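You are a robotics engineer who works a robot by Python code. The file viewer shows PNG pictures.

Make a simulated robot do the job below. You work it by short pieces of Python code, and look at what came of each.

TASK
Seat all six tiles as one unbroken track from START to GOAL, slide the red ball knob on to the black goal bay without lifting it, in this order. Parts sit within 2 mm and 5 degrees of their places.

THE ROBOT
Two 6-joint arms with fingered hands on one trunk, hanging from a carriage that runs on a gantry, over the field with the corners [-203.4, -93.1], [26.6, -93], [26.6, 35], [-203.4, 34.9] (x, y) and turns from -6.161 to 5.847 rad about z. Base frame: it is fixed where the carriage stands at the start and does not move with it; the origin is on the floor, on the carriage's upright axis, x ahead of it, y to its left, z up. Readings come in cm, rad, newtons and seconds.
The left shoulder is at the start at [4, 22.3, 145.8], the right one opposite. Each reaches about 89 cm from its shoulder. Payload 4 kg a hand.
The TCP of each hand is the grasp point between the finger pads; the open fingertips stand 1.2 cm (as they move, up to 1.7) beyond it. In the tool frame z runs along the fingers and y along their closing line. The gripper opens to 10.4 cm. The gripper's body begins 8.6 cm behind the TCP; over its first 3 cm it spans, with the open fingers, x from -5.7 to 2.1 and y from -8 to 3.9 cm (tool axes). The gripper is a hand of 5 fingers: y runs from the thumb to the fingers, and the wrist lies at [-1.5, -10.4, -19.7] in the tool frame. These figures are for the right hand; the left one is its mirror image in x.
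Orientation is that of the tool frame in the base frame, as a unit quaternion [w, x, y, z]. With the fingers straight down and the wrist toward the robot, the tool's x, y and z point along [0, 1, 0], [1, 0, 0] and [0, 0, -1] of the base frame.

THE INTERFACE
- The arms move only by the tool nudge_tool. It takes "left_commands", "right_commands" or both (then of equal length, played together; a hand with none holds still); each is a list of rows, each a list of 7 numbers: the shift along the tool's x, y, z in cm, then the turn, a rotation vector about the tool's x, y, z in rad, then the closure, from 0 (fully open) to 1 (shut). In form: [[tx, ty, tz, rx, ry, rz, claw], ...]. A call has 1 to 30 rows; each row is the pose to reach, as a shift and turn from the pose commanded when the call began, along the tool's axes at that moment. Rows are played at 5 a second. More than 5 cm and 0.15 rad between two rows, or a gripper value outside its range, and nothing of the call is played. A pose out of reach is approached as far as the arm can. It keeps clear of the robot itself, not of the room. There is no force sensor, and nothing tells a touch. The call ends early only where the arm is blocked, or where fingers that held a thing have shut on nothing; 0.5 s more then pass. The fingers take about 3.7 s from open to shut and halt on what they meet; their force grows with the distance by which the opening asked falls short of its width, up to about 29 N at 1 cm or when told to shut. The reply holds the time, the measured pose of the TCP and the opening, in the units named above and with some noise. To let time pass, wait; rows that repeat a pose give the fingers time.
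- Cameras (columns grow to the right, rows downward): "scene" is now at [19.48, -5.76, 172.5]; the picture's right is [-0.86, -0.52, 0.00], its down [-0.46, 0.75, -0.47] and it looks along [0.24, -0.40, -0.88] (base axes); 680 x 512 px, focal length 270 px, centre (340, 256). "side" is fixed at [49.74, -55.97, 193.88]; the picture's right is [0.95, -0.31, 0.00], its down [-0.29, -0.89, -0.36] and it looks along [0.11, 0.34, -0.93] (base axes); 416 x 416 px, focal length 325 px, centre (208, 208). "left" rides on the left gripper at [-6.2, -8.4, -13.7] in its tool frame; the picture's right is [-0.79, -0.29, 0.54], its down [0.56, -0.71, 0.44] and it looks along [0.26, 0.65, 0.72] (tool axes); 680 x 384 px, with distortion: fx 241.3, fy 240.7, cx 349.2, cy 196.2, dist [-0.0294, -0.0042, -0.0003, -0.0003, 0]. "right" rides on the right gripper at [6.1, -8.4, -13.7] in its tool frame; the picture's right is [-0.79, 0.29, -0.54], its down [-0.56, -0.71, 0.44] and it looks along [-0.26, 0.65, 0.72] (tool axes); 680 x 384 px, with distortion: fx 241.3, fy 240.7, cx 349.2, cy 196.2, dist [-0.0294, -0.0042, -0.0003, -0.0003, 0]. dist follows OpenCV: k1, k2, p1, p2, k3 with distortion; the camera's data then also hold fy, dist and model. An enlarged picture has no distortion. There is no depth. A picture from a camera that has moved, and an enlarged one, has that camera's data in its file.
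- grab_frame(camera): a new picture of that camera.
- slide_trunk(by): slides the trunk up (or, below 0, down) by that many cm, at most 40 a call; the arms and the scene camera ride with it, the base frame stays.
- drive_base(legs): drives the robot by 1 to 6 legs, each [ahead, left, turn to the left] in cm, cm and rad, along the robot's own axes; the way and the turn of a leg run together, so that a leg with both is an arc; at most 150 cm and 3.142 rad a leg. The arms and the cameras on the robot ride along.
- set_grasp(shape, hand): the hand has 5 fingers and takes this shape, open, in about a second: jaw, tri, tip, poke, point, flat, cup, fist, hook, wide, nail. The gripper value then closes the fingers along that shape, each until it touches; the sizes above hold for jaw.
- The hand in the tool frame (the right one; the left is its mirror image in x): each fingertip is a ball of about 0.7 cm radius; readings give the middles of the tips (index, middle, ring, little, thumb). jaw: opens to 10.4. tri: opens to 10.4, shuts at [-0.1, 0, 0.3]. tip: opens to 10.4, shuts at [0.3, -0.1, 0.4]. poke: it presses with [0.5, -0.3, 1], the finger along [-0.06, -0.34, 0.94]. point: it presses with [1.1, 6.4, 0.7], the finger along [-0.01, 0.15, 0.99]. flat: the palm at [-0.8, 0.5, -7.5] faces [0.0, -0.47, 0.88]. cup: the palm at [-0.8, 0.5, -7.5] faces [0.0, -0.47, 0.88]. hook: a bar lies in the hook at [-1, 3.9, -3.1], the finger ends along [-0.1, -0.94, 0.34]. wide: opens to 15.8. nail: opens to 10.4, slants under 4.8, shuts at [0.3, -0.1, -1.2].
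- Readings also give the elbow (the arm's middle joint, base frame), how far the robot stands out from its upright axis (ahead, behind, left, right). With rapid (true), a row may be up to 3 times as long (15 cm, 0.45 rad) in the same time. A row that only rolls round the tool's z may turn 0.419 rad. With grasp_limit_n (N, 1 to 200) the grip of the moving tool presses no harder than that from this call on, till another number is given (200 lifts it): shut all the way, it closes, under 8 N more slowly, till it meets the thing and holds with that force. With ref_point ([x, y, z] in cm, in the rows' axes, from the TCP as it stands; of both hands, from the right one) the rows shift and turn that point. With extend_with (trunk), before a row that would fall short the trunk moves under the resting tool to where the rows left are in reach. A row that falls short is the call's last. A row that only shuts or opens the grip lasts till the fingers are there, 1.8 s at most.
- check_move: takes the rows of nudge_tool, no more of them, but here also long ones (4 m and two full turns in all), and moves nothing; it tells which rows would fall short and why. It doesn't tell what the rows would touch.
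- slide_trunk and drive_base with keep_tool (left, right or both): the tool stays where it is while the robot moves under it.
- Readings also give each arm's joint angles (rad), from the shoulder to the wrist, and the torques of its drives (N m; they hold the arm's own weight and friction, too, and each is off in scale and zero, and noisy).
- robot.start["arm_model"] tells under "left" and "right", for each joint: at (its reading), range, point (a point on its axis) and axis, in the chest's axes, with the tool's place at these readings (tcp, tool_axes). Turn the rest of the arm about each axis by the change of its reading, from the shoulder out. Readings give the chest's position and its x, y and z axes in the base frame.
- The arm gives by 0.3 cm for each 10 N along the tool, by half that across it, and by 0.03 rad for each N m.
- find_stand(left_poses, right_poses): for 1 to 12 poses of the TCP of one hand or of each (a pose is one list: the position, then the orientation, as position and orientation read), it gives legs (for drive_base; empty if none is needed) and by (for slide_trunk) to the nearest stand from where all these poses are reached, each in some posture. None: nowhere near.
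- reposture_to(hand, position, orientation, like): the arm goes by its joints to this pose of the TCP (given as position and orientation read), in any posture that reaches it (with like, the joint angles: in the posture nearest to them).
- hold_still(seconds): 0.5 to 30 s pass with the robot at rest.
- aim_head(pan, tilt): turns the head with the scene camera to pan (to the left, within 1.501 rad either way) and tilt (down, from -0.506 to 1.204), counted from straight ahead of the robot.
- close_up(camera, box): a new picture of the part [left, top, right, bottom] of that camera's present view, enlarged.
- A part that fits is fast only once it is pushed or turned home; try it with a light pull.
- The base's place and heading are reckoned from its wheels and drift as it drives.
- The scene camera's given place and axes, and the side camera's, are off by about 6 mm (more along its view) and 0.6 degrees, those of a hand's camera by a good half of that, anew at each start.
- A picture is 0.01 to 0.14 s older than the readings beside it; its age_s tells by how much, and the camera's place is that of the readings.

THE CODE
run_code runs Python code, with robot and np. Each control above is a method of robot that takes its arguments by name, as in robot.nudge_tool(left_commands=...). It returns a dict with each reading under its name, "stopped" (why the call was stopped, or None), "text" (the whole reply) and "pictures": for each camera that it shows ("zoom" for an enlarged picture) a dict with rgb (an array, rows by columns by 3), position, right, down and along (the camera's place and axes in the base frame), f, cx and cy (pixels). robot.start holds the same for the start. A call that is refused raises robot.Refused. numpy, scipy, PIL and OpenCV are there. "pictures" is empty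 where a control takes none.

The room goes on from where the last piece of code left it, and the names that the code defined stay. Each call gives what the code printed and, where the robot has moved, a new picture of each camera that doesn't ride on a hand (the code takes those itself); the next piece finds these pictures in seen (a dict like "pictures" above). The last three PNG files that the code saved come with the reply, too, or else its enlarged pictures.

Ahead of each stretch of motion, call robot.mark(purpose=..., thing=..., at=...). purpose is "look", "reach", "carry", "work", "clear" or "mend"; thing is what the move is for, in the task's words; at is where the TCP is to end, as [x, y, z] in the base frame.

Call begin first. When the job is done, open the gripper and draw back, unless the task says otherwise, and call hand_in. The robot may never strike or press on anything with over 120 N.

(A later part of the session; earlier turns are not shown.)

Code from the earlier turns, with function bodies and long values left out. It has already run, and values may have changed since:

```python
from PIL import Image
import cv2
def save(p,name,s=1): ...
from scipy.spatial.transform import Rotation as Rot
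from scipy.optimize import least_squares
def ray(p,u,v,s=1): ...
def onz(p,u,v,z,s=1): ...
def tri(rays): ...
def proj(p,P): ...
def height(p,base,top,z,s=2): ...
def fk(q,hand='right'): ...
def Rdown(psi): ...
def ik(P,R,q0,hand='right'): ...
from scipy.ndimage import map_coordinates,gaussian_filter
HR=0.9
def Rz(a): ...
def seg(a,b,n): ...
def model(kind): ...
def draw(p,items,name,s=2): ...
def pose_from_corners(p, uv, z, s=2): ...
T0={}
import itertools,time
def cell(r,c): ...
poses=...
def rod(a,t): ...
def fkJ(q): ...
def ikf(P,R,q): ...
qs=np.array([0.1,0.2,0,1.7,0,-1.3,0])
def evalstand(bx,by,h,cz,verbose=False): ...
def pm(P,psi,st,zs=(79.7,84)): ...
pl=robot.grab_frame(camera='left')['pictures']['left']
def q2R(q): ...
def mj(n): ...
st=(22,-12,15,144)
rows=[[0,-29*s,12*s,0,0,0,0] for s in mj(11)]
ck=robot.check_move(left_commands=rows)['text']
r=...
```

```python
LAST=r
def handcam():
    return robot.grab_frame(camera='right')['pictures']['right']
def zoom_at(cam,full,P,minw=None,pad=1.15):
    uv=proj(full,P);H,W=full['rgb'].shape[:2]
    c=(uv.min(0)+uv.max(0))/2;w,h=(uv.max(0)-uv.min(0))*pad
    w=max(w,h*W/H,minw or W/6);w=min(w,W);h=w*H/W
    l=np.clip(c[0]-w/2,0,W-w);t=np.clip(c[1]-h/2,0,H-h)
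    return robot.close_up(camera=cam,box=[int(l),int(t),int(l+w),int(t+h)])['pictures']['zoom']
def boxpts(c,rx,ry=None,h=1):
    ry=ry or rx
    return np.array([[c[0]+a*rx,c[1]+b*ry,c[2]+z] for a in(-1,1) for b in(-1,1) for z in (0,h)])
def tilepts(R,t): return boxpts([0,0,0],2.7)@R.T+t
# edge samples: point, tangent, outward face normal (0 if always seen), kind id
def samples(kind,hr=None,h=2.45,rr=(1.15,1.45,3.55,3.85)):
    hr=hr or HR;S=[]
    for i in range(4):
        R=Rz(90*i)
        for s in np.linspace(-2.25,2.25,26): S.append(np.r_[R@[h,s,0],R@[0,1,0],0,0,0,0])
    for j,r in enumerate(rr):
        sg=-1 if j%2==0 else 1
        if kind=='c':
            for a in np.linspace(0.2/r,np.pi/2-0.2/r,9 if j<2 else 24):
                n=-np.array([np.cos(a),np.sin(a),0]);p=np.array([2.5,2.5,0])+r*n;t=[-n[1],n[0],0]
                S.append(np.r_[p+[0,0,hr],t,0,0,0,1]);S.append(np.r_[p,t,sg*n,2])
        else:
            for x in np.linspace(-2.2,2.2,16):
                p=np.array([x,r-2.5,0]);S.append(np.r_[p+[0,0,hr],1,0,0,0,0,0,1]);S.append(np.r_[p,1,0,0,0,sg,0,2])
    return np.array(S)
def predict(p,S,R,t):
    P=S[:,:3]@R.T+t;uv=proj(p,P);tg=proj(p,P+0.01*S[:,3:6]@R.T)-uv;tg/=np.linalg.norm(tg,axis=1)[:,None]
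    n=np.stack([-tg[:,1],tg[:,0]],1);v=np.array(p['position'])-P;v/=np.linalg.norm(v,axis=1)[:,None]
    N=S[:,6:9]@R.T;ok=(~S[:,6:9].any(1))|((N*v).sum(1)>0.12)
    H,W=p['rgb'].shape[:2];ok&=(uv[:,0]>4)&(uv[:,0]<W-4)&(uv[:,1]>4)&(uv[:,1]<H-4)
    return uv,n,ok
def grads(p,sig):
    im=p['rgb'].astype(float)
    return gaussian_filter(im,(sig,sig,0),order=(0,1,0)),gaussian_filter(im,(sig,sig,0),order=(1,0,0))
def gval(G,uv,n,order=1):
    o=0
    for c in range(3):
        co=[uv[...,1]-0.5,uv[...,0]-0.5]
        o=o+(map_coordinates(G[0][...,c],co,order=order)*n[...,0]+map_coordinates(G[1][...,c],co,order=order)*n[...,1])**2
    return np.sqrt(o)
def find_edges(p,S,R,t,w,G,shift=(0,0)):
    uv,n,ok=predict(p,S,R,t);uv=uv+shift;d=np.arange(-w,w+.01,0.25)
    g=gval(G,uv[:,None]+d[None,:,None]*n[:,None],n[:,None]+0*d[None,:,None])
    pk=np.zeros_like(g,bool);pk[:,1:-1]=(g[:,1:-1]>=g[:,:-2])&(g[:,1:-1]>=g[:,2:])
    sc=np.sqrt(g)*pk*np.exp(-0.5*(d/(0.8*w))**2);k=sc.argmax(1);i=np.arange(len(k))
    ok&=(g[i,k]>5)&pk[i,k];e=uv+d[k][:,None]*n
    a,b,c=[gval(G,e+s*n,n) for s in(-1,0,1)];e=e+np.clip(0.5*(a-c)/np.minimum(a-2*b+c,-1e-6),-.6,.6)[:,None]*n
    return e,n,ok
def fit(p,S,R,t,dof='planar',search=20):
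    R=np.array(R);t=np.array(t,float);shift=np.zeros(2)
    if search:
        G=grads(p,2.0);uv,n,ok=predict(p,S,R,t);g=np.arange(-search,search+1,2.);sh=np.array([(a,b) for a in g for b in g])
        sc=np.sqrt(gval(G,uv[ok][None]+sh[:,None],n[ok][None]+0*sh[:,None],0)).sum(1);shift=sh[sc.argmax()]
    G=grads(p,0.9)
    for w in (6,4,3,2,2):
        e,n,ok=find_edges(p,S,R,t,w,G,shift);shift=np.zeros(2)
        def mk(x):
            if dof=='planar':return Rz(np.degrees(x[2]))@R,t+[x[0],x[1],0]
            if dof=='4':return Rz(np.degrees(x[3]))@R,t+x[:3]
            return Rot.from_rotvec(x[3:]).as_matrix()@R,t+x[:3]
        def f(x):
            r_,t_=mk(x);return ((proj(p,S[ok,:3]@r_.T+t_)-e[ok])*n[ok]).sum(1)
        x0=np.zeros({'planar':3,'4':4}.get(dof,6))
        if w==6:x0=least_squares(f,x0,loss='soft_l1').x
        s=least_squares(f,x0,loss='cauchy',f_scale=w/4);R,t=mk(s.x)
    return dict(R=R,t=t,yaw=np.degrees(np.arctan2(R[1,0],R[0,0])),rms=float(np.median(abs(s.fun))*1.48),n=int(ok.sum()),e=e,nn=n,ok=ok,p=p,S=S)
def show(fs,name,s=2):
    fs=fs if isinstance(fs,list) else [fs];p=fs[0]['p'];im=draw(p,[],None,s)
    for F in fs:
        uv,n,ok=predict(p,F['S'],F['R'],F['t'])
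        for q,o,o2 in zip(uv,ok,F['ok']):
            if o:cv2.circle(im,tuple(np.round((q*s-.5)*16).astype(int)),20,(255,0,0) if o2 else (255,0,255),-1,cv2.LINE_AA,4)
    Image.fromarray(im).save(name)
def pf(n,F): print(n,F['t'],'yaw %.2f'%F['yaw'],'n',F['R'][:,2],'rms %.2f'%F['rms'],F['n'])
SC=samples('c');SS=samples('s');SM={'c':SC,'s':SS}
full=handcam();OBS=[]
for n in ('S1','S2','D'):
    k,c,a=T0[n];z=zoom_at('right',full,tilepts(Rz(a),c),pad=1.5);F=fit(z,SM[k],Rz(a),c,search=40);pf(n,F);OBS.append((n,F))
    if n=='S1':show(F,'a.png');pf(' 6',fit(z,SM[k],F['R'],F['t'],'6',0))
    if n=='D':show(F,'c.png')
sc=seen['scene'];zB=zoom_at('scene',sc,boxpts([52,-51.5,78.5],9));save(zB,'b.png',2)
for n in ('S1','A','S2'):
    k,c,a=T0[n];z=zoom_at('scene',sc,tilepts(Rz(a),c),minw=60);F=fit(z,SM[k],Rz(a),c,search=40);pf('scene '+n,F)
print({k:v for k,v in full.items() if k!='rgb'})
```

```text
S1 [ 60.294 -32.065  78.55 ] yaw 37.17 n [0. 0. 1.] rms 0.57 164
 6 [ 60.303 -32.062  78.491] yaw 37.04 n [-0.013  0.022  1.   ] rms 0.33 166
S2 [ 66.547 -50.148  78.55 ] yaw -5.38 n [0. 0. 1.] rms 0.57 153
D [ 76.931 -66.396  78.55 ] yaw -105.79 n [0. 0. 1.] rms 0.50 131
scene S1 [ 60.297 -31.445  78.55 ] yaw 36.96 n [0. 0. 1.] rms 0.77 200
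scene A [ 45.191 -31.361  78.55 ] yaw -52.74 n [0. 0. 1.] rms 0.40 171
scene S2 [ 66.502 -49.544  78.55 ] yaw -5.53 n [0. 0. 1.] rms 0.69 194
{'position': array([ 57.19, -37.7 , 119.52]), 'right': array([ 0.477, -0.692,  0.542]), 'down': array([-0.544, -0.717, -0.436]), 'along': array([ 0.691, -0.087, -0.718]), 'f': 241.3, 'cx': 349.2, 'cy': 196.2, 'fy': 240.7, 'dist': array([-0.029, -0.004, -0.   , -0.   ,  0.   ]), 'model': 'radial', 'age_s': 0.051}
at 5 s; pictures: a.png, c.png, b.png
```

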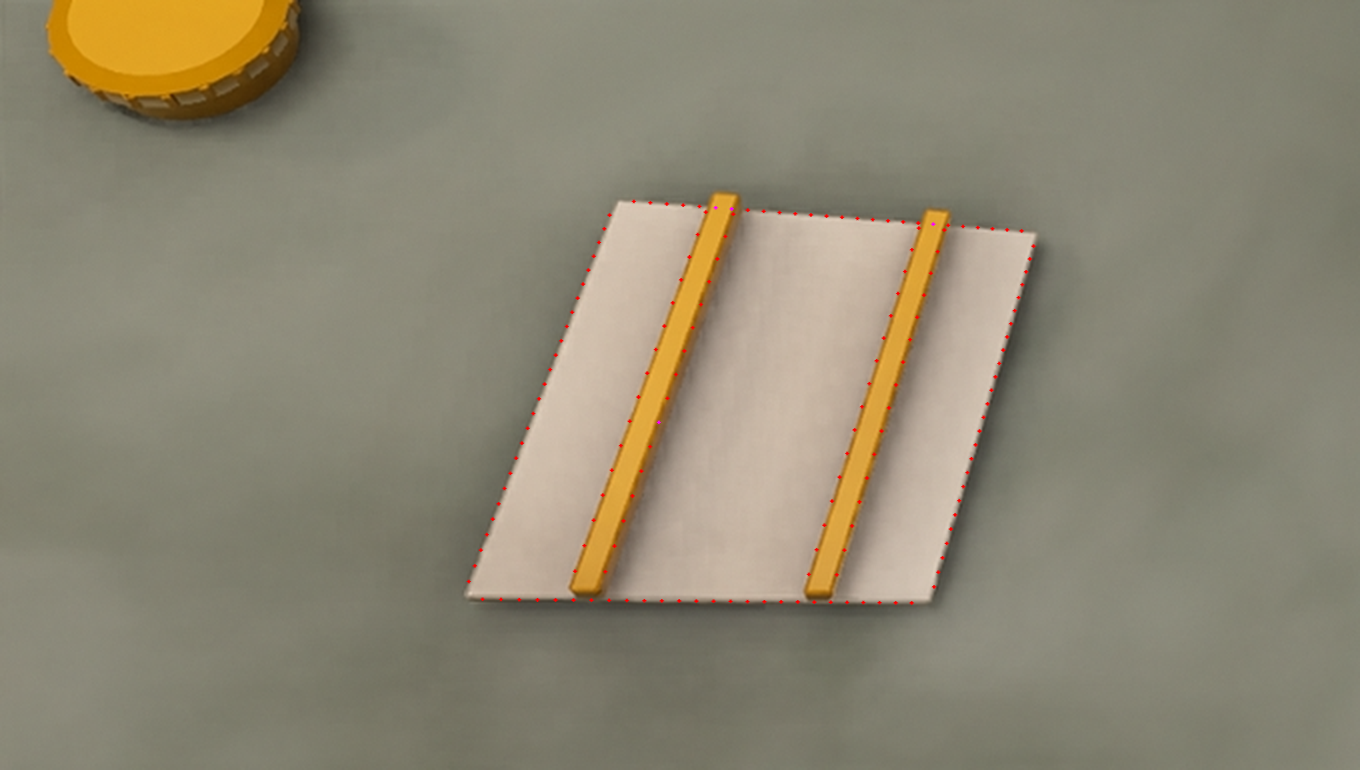

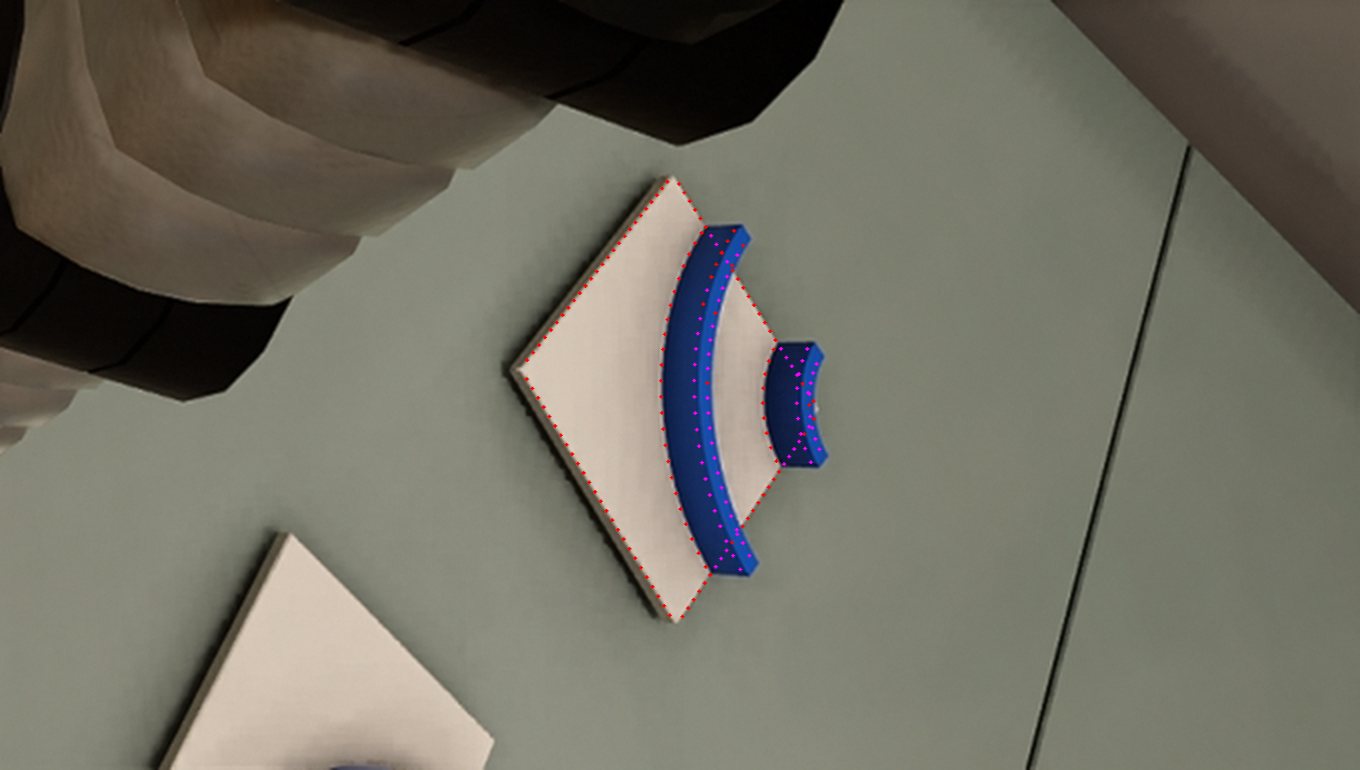

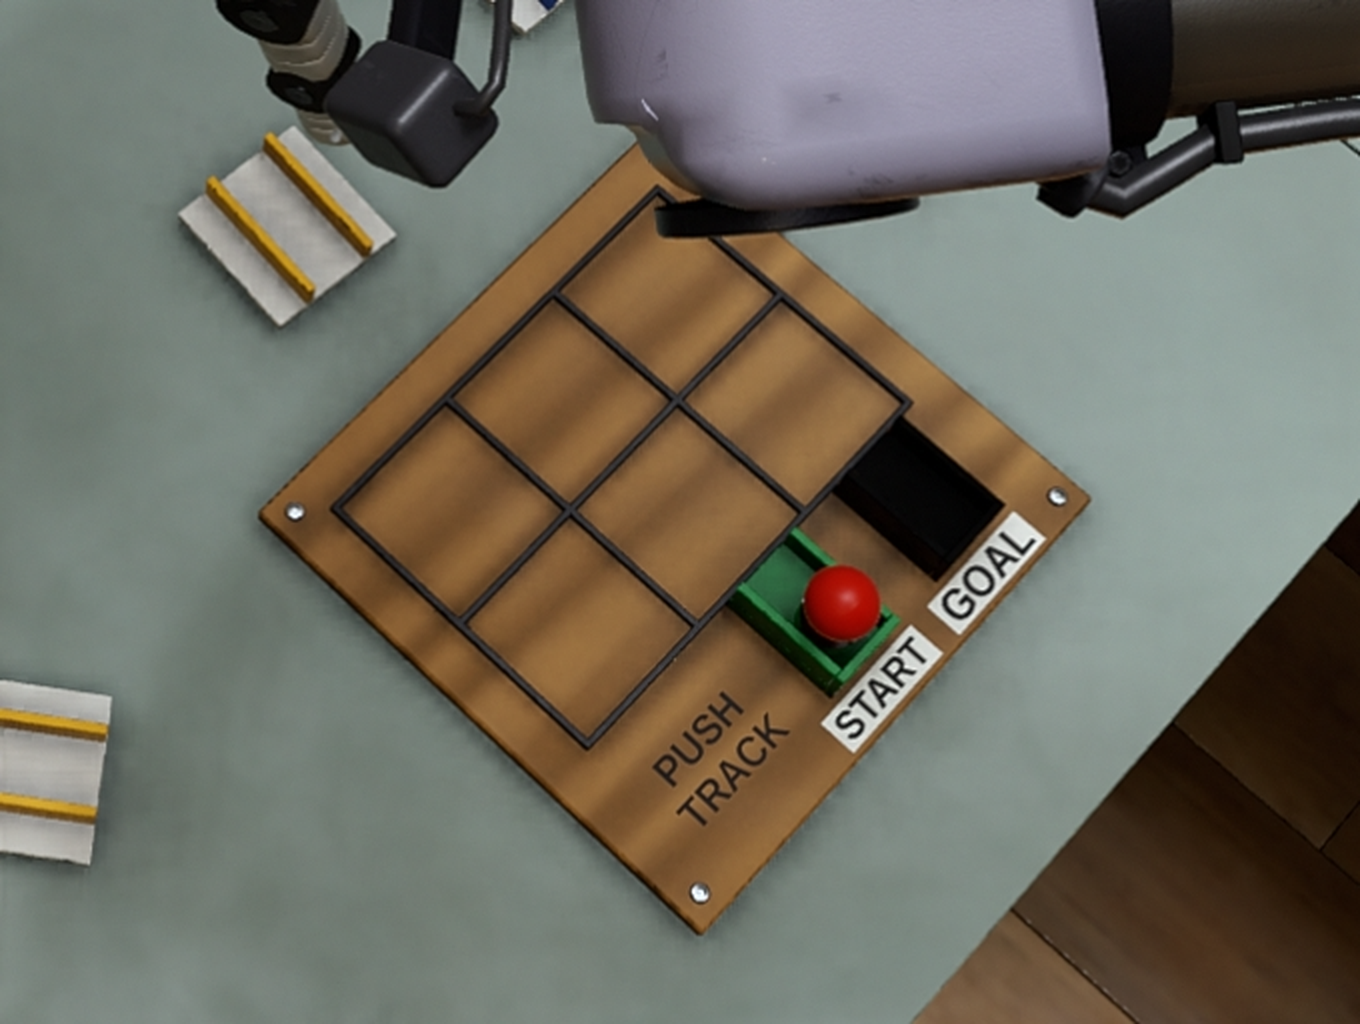

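```python
from scipy.interpolate import PchipInterpolator
from scipy.spatial.transform import Slerp
HR=1.0;SC=samples('c');SS=samples('s');SM={'c':SC,'s':SS}
CMD=dict(p=np.array(r['right_position']),R=q2R(r['right_orientation']),g=0.0)
LOG=[]
def to_rows(ps):
    return [list(map(float,np.r_[CMD['R'].T@(p-CMD['p']),Rot.from_matrix(CMD['R'].T@R).as_rotvec(),np.clip(g,0,1)])) for p,R,g in ps]
def play(ps,check=True,**kw):
    global LAST
    rows=to_rows(ps)
    if check:
        ck=robot.check_move(right_commands=rows)['text']
        if not ck.startswith('every row'): raise RuntimeError(ck)
    r=robot.nudge_tool(right_commands=rows,**kw);LAST=r
    CMD.update(p=np.array(ps[-1][0],float),R=ps[-1][1],g=ps[-1][2])
    dp=np.array(r['right_position'])-CMD['p'];dr=Rot.from_matrix(q2R(r['right_orientation'])@CMD['R'].T).as_rotvec()
    LOG.append((dict(CMD),r))
    print('t',r['time_s'],'rows',len(rows),'stopped',r['stopped'],'pos',r['right_position'],'err',dp,dr,'w',r['right_width'],'tips',r['right_fingertips'][0],r['right_fingertips'][4],'chest',r['chest position'][2])
    return r
def plan(wps,v=3.5,w=0.11,nmin=2):
    # wps: (p,R,g) way points; smooth path with eased ends
    P=[CMD['p']]+[np.array(x[0],float) for x in wps];RR=[CMD['R']]+[x[1] for x in wps];Gp=[CMD['g']]+[x[2] for x in wps]
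    rv=[Rot.from_matrix(R@RR[0].T).as_rotvec() for R in RR]
    d=[max(np.linalg.norm(P[i+1]-P[i])/v,np.linalg.norm(rv[i+1]-rv[i])/w,abs(Gp[i+1]-Gp[i])/0.07,1e-3) for i in range(len(wps))]
    u=np.r_[0,np.cumsum(d)];f=PchipInterpolator(u,np.c_[np.array(P),np.array(rv),Gp])
    n=max(nmin,int(np.ceil(u[-1]))+2)
    while True:
        sp=np.minimum(np.minimum(np.arange(n)+.7,np.arange(n)[::-1]+.5),2.5);s=np.cumsum(sp)/sp.sum()
        X=f(np.r_[0,s]*u[-1]);D=np.diff(X,axis=0)
        if np.linalg.norm(D[:,:3],axis=1).max()<4.9 and np.linalg.norm(D[:,3:6],axis=1).max()<0.147:break
        n+=1
    return [(x[:3],Rot.from_rotvec(x[3:6]).as_matrix()@RR[0],x[6]) for x in X[1:]]
def go(wps,v=3.5,w=0.11,nmin=2,**kw): return play(plan(wps,v,w,nmin),**kw)
def U(a): return np.array([np.cos(np.radians(a)),np.sin(np.radians(a)),0])
cA=np.array([45.25,-31.9,78.55]);psi=-17.7;R=Rdown(psi)
pg=cA+1.036*U(-7.7)-R@[0.35,-0.1,0];pg[2]=83.0
robot.mark(purpose='reach',thing='curve tile 1',at=[pg[0],pg[1],79.7])
r=go([(pg+[3,-1,4],Rdown(psi+4),0.55),(pg,R,0.6)])
full=handcam();save(full,'a.png',2)
z=zoom_at('right',full,tilepts(Rz(-52.7),cA),pad=1.4);F=fit(z,SC,Rz(-52.7),cA,search=50);pf('A',F);F=fit(z,SC,F['R'],F['t'],'4',0);pf('A',F);show(F,'b.png');OBS.append(('A',F))
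pf('A6',fit(z,SC,F['R'],F['t'],'6',0))
tips=np.array(r['right_fingertips'])[[0,4]]@q2R(r['right_orientation']).T+r['right_position']
zt_=zoom_at('right',full,np.vstack([boxpts(t-[0,0,1],1.2,h=2) for t in tips]));save(zt_,'c.png',2);print(proj(zt_,tips)*2)
print(r['right_joint angles'])
```

```text
Traceback (most recent call last):
  File "code13", line 38, in <module>
    r=go([(pg+[3,-1,4],Rdown(psi+4),0.55),(pg,R,0.6)])
  File "code13", line 33, in go
    def go(wps,v=3.5,w=0.11,nmin=2,**kw): return play(plan(wps,v,w,nmin),**kw)
                                                 ~~~~^^^^^^^^^^^^^^^^^^^^^^^^^
  File "code13", line 13, in play
    if not ck.startswith('every row'): raise RuntimeError(ck)
                                       ^^^^^^^^^^^^^^^^^^^^^^
RuntimeError: right hand would fall short: row 8, 9, 10, 11, 12 (row 8: the arm would meet the robot's body; short by 0.8 cm and 0.017 rad; another posture of the arm reaches the last pose; with extend_with the robot looks for a place from which the rows are in reach)
right fingertips at the last pose, as now bent (base frame): [[52.1, -33.0, 82.8], [45.7, -33.2, 87.3], [44.9, -34.6, 88.1], [44.0, -36.0, 88.6], [40.7, -30.6, 82.9]]
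at 5 s; pictures: scene, side
```

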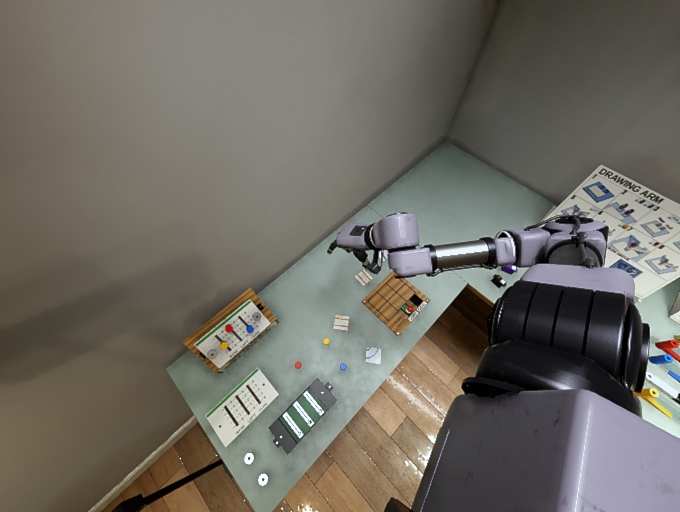

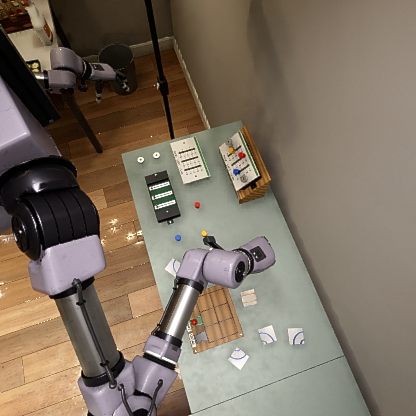

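```python
CH=np.array(LAST['chest position']);HD=np.degrees(0.252)
def qof(P,psi,ch=None,hd=None):
    ch=CH if ch is None else ch;hd=HD if hd is None else hd
    q0=qs.copy();q0[6]=-np.radians(psi-hd)*0.8
    return ikf(Rz(-hd)@(np.array(P)-ch),Rdown(psi-hd),q0)
def reach(P,psi):
    rows=to_rows([(np.array([62,-54,88.]),Rdown(-20),0.6),(np.array(P,float),Rdown(psi),0.6)])
    return robot.check_move(right_commands=rows)['text'].split('\n')[0]
L=[('A',T0['A'][1],(-18,0,20,40)),('00',cell(0,0),(-55,-40)),('D',T0['D'][1],(-71,-59)),('10',cell(1,0)-.7,(-145,-133,35)),('B',T0['B'][1],(-111,69)),('01',cell(0,1),(-55,125)),('S2',T0['S2'][1],(-106,74)),('02',cell(0,2),(-100,80)),('S1',T0['S1'][1],(-63,117)),('11',cell(1,1),(-10,)),('C',T0['C'][1],(33,-147)),('12',cell(1,2),(-55,)),('ball',[46.6,-51.5],(-90,-45,0)),('goal',[46.6,-56.5],(-90,-45,0))]
for n,P,ps in L:
    for psi in ps:
        for z in (79.6,84):
            Pz=[P[0],P[1],z];q,e,mg,sv=qof(Pz,psi)
            print(n,psi,z,q.round(2),fkJ(q)[3][2].round(1),reach(Pz,psi)[:125].replace('right hand would fall short',''))
```

```text
A -18 79.6 [-0.75 -0.19  0.    1.56 -1.14 -0.41  1.38] [-16.8 -15.7 -26.8] : row 2 (row 2: the arm would meet the robot's body; short by 2.5 cm and 0.0 rad; another posture 
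A -18 84 [-0.82 -0.27  0.    1.77 -0.94 -0.46  1.07] [-18.2 -13.  -24.8] : row 2 (row 2: the arm would meet the robot's body; short by 4.8 cm and 0.0 rad; another posture 
A 0 79.6 [-0.76 -0.16  0.    1.63 -0.72 -0.27  0.74] [-17.3 -16.8 -26.6] : row 2 (row 2: the arm would meet the robot's body; short by 0.4 cm and 0.0 rad; another posture 
A 0 84 [-0.84 -0.23  0.    1.86 -0.46 -0.39  0.4 ] [-18.8 -14.5 -24.7] : row 2 (row 2: the arm would meet the robot's body; short by 2.5 cm and 0.035 rad; the last pose 
A 20 79.6 [-0.77 -0.09  0.    1.79  0.11 -0.39 -0.28] [-17.6 -19.1 -26.8] every row is in reach
A 20 84 [-0.84 -0.11  0.    1.97  0.1  -0.5  -0.28] [-19.4 -18.4 -25.1] every row is in reach
A 40 79.6 [-0.74  0.04  0.    1.85  0.52 -0.57 -0.78] [-17.1 -23.6 -27.3] every row is in reach
A 40 84 [-0.82  0.04  0.    2.02  0.45 -0.65 -0.7 ] [-19.  -23.6 -25.8] every row is in reach
00 -55 79.6 [-0.58  0.08  0.    1.55 -0.72 -0.9   1.7 ] [-12.1 -25.1 -30.4] every row is in reach
00 -55 84 [-0.64  0.09  0.    1.75 -0.66 -1.01  1.6 ] [-13.9 -25.4 -29.4] every row is in reach
00 -40 79.6 [-0.63  0.13  0.    1.56 -0.72 -0.71  1.55] [-13.7 -26.8 -29.3] every row is in reach
00 -40 84 [-0.7   0.15  0.    1.76 -0.63 -0.82  1.45] [-15.6 -27.3 -28. ] every row is in reach
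D -71 79.6 [ 0.36  0.43  0.    0.39 -0.37 -0.67  1.64] [ 18.  -36.6 -28.2] every row is in reach
D -71 84 [ 0.18  0.48  0.    0.83 -0.2  -0.94  1.54] [ 12.5 -38.3 -29.4] every row is in reach
D -59 79.6 [ 0.26  0.45  0.    0.53 -0.29 -0.59  1.44] [ 14.9 -37.4 -29.1] every row is in reach
D -59 84 [ 0.11  0.51  0.    0.91 -0.14 -0.82  1.36] [ 10.2 -39.1 -29.5] every row is in reach
10 -145 79.6 [-0.07  0.16  0.    1.27 -0.08 -1.81  2.75] [  4.6 -27.7 -34.1] every row is in reach
10 -145 84 [-0.12  0.18  0.    1.47 -0.06 -1.96  2.74] [  2.9 -28.5 -34. ] every row is in reach
10 -133 79.6 [-0.11  0.13  0.    1.3  -0.22 -1.74  2.58] [  3.2 -26.6 -34.3] every row is in reach
10 -133 84 [-0.16  0.14  0.    1.5  -0.21 -1.88  2.55] [  1.6 -27.3 -34.1] every row is in reach
10 35 79.6 [-0.6   0.53  0.    1.64  0.95 -0.46 -0.65] [-10.1 -39.8 -26.2] every row is in reach
10 35 84 [-0.7   0.62  0.    1.81  0.82 -0.45 -0.42] [-11.7 -42.3 -23.4] every row is in reach
B -111 79.6 [-0.24  0.48  0.    1.18 -0.04 -1.33  2.23] [ -0.3 -38.1 -30.4] every row is in reach
B -111 84 [-0.34  0.56  0.    1.41  0.04 -1.47  2.25] [ -2.8 -40.5 -28.6] every row is in reach
B 69 79.6 [ 0.01  0.81  0.    0.5   1.78 -1.22 -2.19] [  7.3 -47.1 -23.8] every row is in reach
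B 69 84 [-0.33  0.95  0.    0.97  1.98 -1.08 -1.96] [  0.4 -50.3 -19.9] every row is in reach
01 -55 79.6 [-0.61  0.21  0.    1.54 -0.61 -0.86  1.74] [-12.7 -29.5 -29.4] every row is in reach
01 -55 84 [-0.68  0.25  0.    1.73 -0.54 -0.98  1.67] [-14.6 -30.7 -27.9] every row is in reach
01 125 79.6 [-0.27  0.62  0.    1.34  1.23 -1.48 -2.23] [ -0.7 -42.3 -27.7] every row is in reach
01 125 84 [-0.39  0.74  0.    1.55  1.35 -1.46 -2.1 ] [ -2.8 -45.5 -24.6] every row is in reach
S2 -106 79.6 [ 0.08  0.16  0.    1.05 -0.4  -1.46  2.18] [  9.6 -27.9 -33.6] every row is in reach
S2 -106 84 [ 0.02  0.18  0.    1.26 -0.37 -1.61  2.12] [  7.7 -28.6 -33.8] every row is in reach
S2 74 79.6 [-0.03  0.61  0.    1.1   1.39 -1.1  -1.64] [  6.2 -42.  -28.3] every row is in reach
S2 74 84 [-0.15  0.7   0.    1.34  1.42 -1.09 -1.47] [  3.1 -44.6 -26.4] every row is in reach
02 -100 79.6 [-0.43  0.28  0.    1.46 -0.31 -1.36  2.19] [ -6.9 -31.7 -31.4] every row is in reach
02 -100 84 [-0.49  0.32  0.    1.66 -0.26 -1.49  2.17] [ -8.8 -33.3 -30.1] every row is in reach
02 80 79.6 [-0.48  0.81  0.    1.29  1.75 -0.96 -1.89] [ -4.3 -47.1 -22.6] every row is in reach
02 80 84 [-0.64  0.96  0.    1.49  1.87 -0.85 -1.8 ] [ -5.3 -50.5 -17.6] every row is in reach
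S1 -63 79.6 [-0.22 -0.22  0.    1.31 -0.97 -1.11  1.76] [ -0.5 -14.7 -33.4] : row 2 (row 2: the arm would meet the robot's body; short by 1.5 cm and 0.052 rad; another postur
S1 -63 84 [-0.27 -0.26  0.    1.5  -0.96 -1.19  1.62] [ -1.9 -13.4 -32.9] : row 2 (row 2: the arm would meet the robot's body; short by 2.8 cm and 0.087 rad; another postur
S1 117 79.6 [-0.01  0.21  0.    1.37  0.84 -1.56 -1.9 ] [  6.6 -29.6 -33.7] every row is in reach
S1 117 84 [-0.07  0.25  0.    1.57  0.88 -1.65 -1.78] [  4.8 -30.8 -33.5] every row is in reach
11 -10 79.6 [-0.61  0.38  0.    1.49 -0.29 -0.36  0.98] [-11.7 -35.2 -28. ] every row is in reach
11 -10 84 [-0.7   0.46  0.    1.68 -0.24 -0.47  1.01] [-13.6 -37.6 -25.5] every row is in reach
C 33 79.6 [-0.06  0.75  0.    0.88  1.68 -0.73 -1.36] [  5.5 -45.8 -25.3] every row is in reach
C 33 84 [-0.25  0.86  0.    1.17  1.65 -0.65 -1.12] [  1.4 -48.4 -22.5] every row is in reach
C -147 79.6 [ 0.46  0.4   0.    0.4   0.01 -1.44  2.5 ] [ 20.7 -35.7 -27.1] : row 2 (row 2: the arm is stretched; short by 0.8 cm and 0.105 rad; the last pose is in reach wit
C -147 84 [ 0.38  0.44  0.    0.64  0.05 -1.61  2.51] [ 18.3 -37.  -27.8] every row is in reach
12 -55 79.6 [-0.51  0.35  0.    1.44 -0.45 -0.84  1.7 ] [ -9.1 -34.  -29.8] every row is in reach
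12 -55 84 [-0.59  0.41  0.    1.64 -0.37 -0.97  1.67] [-11.  -36.  -27.9] every row is in reach
ball -90 79.6 [-0.57  0.13  0.    1.57 -0.53 -1.26  2.12] [-12.  -26.7 -30.3] every row is in reach
ball -90 84 [-0.64  0.15  0.    1.76 -0.49 -1.37  2.06] [-13.8 -27.5 -29.1] every row is in reach
ball -45 79.6 [-0.76  0.23  0.    1.55 -0.74 -0.68  1.78] [-16.9 -30.  -26.4] every row is in reach
ball -45 84 [-0.85  0.26  0.    1.75 -0.65 -0.78  1.7 ] [-18.9 -31.2 -24.3] every row is in reach
ball 0 79.6 [-0.85  0.58  0.    1.39 -1.82 -0.08  2.61] [-15.5 -41.3 -21.3] : row 2 (row 2: the arm can't take that pose from this posture; short by 1.8 cm and 0.035 rad; ano
ball 0 84 [-0.96  0.55  0.    1.6  -1.03 -0.16  1.79] [-18.4 -40.3 -19.2] every row is in reach
goal -90 79.6 [-0.6   0.26  0.    1.55 -0.41 -1.21  2.15] [-12.4 -31.1 -29.1] every row is in reach
goal -90 84 [-0.68  0.31  0.    1.74 -0.36 -1.33  2.12] [-14.3 -32.7 -27.4] every row is in reach
goal -45 79.6 [-0.79  0.35  0.    1.5  -0.69 -0.62  1.87] [-16.7 -34.2 -24.9] every row is in reach
goal -45 84 [-0.89  0.42  0.    1.7  -0.59 -0.72  1.82] [-18.6 -36.2 -22.1] every row is in reach
goal 0 79.6 [-0.84  0.48  0.    1.42 -0.34 -0.01  1.01] [-16.8 -38.1 -22.6] : row 2 (row 2: the arm can't take that pose from this posture; short by 4.1 cm and 0.087 rad; ano
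goal 0 84 [-1.    0.81  0.    1.47 -1.79 -0.15  2.81] [-14.4 -47.2 -15.4] every row is in reach
at 5 s; pictures: scene, side
```

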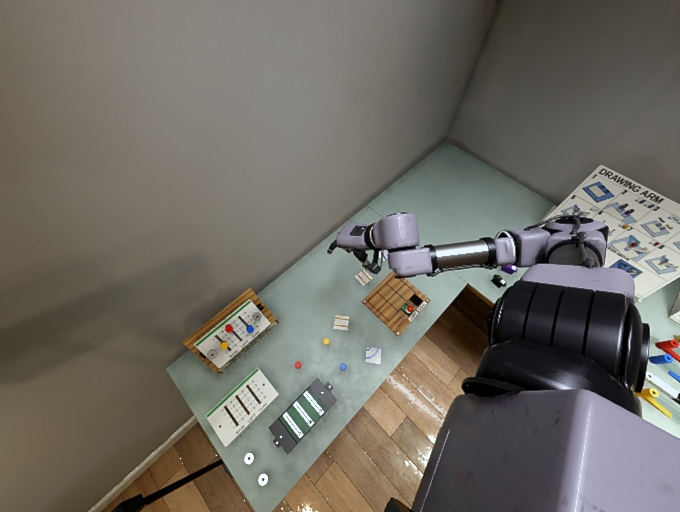

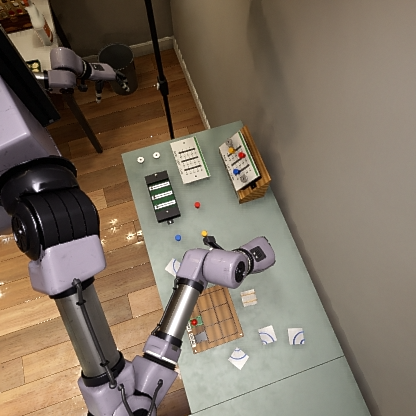

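```python
seq=[('A',T0['A'][1][:2]+[1,0],162),('00',cell(0,0),125),('B',T0['B'][1],69),('01',cell(0,1),125),('S1',T0['S1'][1],117),('02',cell(0,2),80),('S2',T0['S2'][1],74),('11',cell(1,1),-10),('C',T0['C'][1],33),('12',cell(1,2),-55),('D',T0['D'][1],-71),('10',cell(1,0),-145)]
prev=(CMD['p'],14.4)
for n,P,psi in seq:
    out=[]
    for z in (84,79.4):
        Pz=np.array([P[0],P[1],z]);q,e,mg,sv=qof(Pz,psi)
        rows=to_rows([(np.array([60,-46,90.]),Rdown(psi/2+7),0.6),(Pz,Rdown(psi),0.6)])
        print(n,psi,z,q.round(2),round(sv,2),robot.check_move(right_commands=rows)['text'].split('\n')[0][:150])
psi=162.3;R=Rdown(psi)
pg=cA+1.036*U(-7.7)-R@[0.35,-0.1,0];pg[2]=83.0
ps=plan([(np.array([56,-37,93.]),Rdown(70),0.3),(pg,R,0.6)],w=0.14)
print(len(ps),robot.check_move(right_commands=to_rows(ps))['text'])
for p,R_,g in ps: print(p,qof(p,np.degrees(np.arctan2(R_[1,1],R_[0,1])))[0])
```

```text
A 162 84 [-0.29 -0.02  0.    1.76  0.35 -2.02 -2.51] 0.38 right hand would fall short: row 2 (row 2: joint 5 at its end (1 is at the shoulder); short by 0.7 cm and 0.052 rad; another posture of the arm reache
A 162 79.4 [-0.24 -0.01  0.    1.57  0.33 -1.87 -2.56] 0.46 every row is in reach
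00 125 84 [-0.38  0.64  0.    1.65  1.23 -1.5  -2.  ] 0.36 every row is in reach
00 125 79.4 [-0.28  0.53  0.    1.44  1.13 -1.5  -2.14] 0.35 every row is in reach
B 69 84 [-0.33  0.95  0.    0.97  1.98 -1.08 -1.96] 0.18 every row is in reach
B 69 79.4 [ 0.06  0.8   0.    0.43  1.76 -1.24 -2.23] 0.02 every row is in reach
01 125 84 [-0.39  0.74  0.    1.55  1.35 -1.46 -2.1 ] 0.32 every row is in reach
01 125 79.4 [-0.27  0.62  0.    1.33  1.23 -1.48 -2.24] 0.31 every row is in reach
S1 117 84 [-0.07  0.25  0.    1.57  0.88 -1.65 -1.78] 0.44 every row is in reach
S1 117 79.4 [-0.01  0.21  0.    1.36  0.84 -1.56 -1.91] 0.38 every row is in reach
02 80 84 [-0.64  0.96  0.    1.49  1.87 -0.85 -1.8 ] 0.27 every row is in reach
02 80 79.4 [-0.47  0.8   0.    1.28  1.75 -0.97 -1.9 ] 0.26 every row is in reach
S2 74 84 [-0.15  0.7   0.    1.34  1.42 -1.09 -1.47] 0.29 every row is in reach
S2 74 79.4 [-0.02  0.61  0.    1.09  1.39 -1.1  -1.65] 0.24 every row is in reach
11 -10 84 [-0.7   0.46  0.    1.68 -0.24 -0.47  1.01] 0.23 every row is in reach
11 -10 79.4 [-0.6   0.38  0.    1.48 -0.3  -0.35  0.98] 0.16 every row is in reach
C 33 84 [-0.25  0.86  0.    1.17  1.65 -0.65 -1.12] 0.19 every row is in reach
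C 33 79.4 [-0.05  0.75  0.    0.86  1.68 -0.73 -1.38] 0.14 every row is in reach
12 -55 84 [-0.59  0.41  0.    1.64 -0.37 -0.97  1.67] 0.39 every row is in reach
12 -55 79.4 [-0.5   0.34  0.    1.43 -0.46 -0.84  1.7 ] 0.34 every row is in reach
D -71 84 [ 0.18  0.48  0.    0.83 -0.2  -0.94  1.54] 0.26 every row is in reach
D -71 79.4 [ 0.38  0.43  0.    0.35 -0.39 -0.65  1.65] 0.09 every row is in reach
10 -145 84 [-0.1   0.17  0.    1.45 -0.07 -1.96  2.74] 0.43 every row is in reach
10 -145 79.4 [-0.04  0.15  0.    1.24 -0.09 -1.8   2.75] 0.39 every row is in reach
21 every row is in reach
right fingertips at the last pose, as now bent (base frame): [[40.6, -30.9, 82.8], [47.1, -30.8, 87.3], [47.8, -29.4, 88.1], [48.7, -28.0, 88.6], [52.0, -33.4, 82.9]]
[ 66.307 -41.359 105.229] [-0.645  0.986  0.     2.327  0.312 -0.918  0.746]
[ 65.098 -40.874 103.758] [-0.669  0.949  0.     2.314  0.343 -0.86   0.612]
[ 63.36  -40.175 101.648] [-0.689  0.892  0.     2.293  0.423 -0.799  0.386]
[ 61.691 -39.495  99.63 ] [-0.696  0.842  0.     2.271  0.532 -0.767  0.142]
[ 60.109 -38.837  97.734] [-0.692  0.799  0.     2.246  0.659 -0.764 -0.107]
[ 58.635 -38.207  95.992] [-0.678  0.761  0.     2.219  0.786 -0.79  -0.349]
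[ 57.289 -37.608  94.436] [-0.657  0.725  0.     2.188  0.898 -0.842 -0.574]
[ 56.09  -37.044  93.098] [-0.628  0.689  0.     2.155  0.987 -0.916 -0.775]
[ 54.995 -36.506  91.906] [-0.594  0.648  0.     2.122  1.048 -1.009 -0.955]
[ 53.925 -35.979  90.74 ] [-0.558  0.599  0.     2.086  1.079 -1.115 -1.119]
[ 52.887 -35.464  89.61 ] [-0.521  0.543  0.     2.049  1.083 -1.229 -1.27 ]
[ 51.89  -34.962  88.528] [-0.484  0.483  0.     2.012  1.065 -1.344 -1.412]
[ 50.939 -34.475  87.505] [-0.449  0.42   0.     1.974  1.025 -1.458 -1.548]
[ 50.043 -34.005  86.552] [-0.415  0.355  0.     1.937  0.968 -1.568 -1.682]
[ 49.208 -33.553  85.681] [-0.384  0.289  0.     1.899  0.893 -1.67  -1.818]
[ 48.442 -33.119  84.903] [-0.355  0.223  0.     1.862  0.803 -1.763 -1.957]
[ 47.753 -32.707  84.231] [-0.329  0.158  0.     1.824  0.697 -1.843 -2.101]
[ 47.146 -32.317  83.674] [-0.306  0.092  0.     1.785  0.578 -1.908 -2.251]
[ 46.63  -31.95   83.244] [-0.287  0.03   0.     1.747  0.448 -1.958 -2.405]
[ 46.367 -31.742  83.052] [-0.277 -0.005  0.     1.725  0.367 -1.981 -2.498]
[ 46.288 -31.675  83.   ] [-0.275 -0.017  0.     1.717  0.34  -1.987 -2.529]
at 5 s; pictures: scene, side
```

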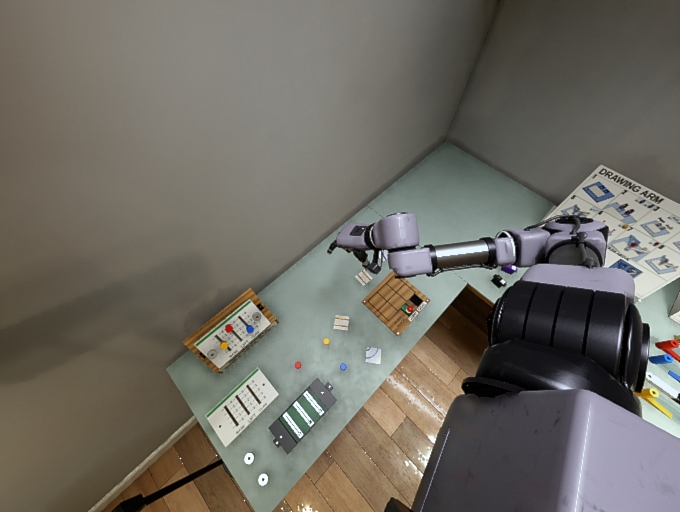

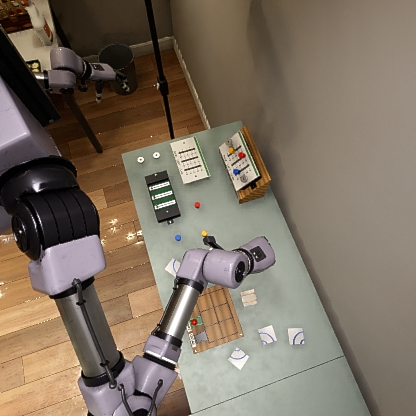

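```python
robot.mark(purpose='reach',thing='curve tile 1',at=[pg[0],pg[1],79.7])
r=go([(np.array([46.8,-32.1,84.3]),Rdown(148),0.6)],w=0.145)
full=handcam();save(full,'a.png',2)
z=zoom_at('right',full,tilepts(Rz(-52.7),cA),pad=1.4);F=fit(z,SC,Rz(-52.7),cA,search=60);pf('A',F);F=fit(z,SC,F['R'],F['t'],'4',0);pf('A',F);show(F,'b.png');FA=F
pf('A6',fit(z,SC,F['R'],F['t'],'6',0))
def tipsw(r): return np.array(r['right_fingertips'])[[0,4]]@q2R(r['right_orientation']).T+r['right_position']
def tipshot(full,name,pad=1.15):
    tips=tipsw(LAST);z=zoom_at('right',full,np.vstack([boxpts(t-[0,0,1],1.2,h=2) for t in tips]),pad=pad);im=draw(z,[],None)
    for t in tips:
        d=t-z['position'];d/=np.linalg.norm(d);a=np.cross(d,[0,0,1]);a/=np.linalg.norm(a);b=np.cross(d,a);th=np.linspace(0,2*np.pi,40)[:,None]
        cv2.polylines(im,[np.round(proj(z,t+0.7*(a*np.cos(th)+b*np.sin(th)))*2).astype(np.int32)],False,(0,255,0),1,cv2.LINE_AA)
    Image.fromarray(im).save(name);return z
ztip=tipshot(full,'c.png')
print(r['right_joint angles'])
```

```text
t 9.6 rows 19 stopped None pos [46.88, -32.03, 84.52] err [0.08 0.07 0.22] [ 0.005  0.003 -0.   ] w 4.12 tips [0.75, 2.74, 0.4] [-0.04, -2.74, 0.28] chest 145.77
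A [ 45.055 -32.219  78.55 ] yaw -52.24 n [0. 0. 1.] rms 0.37 187
A [ 45.079 -32.251  78.625] yaw -52.27 n [0. 0. 1.] rms 0.22 187
A6 [ 45.072 -32.244  78.607] yaw -52.26 n [ 0.002 -0.002  1.   ] rms 0.22 186
[-0.319, 0.087, 0.0, 1.824, 0.581, -1.929, -2.234]
at 10 s; pictures: scene, side, a.png, b.png, c.png
```

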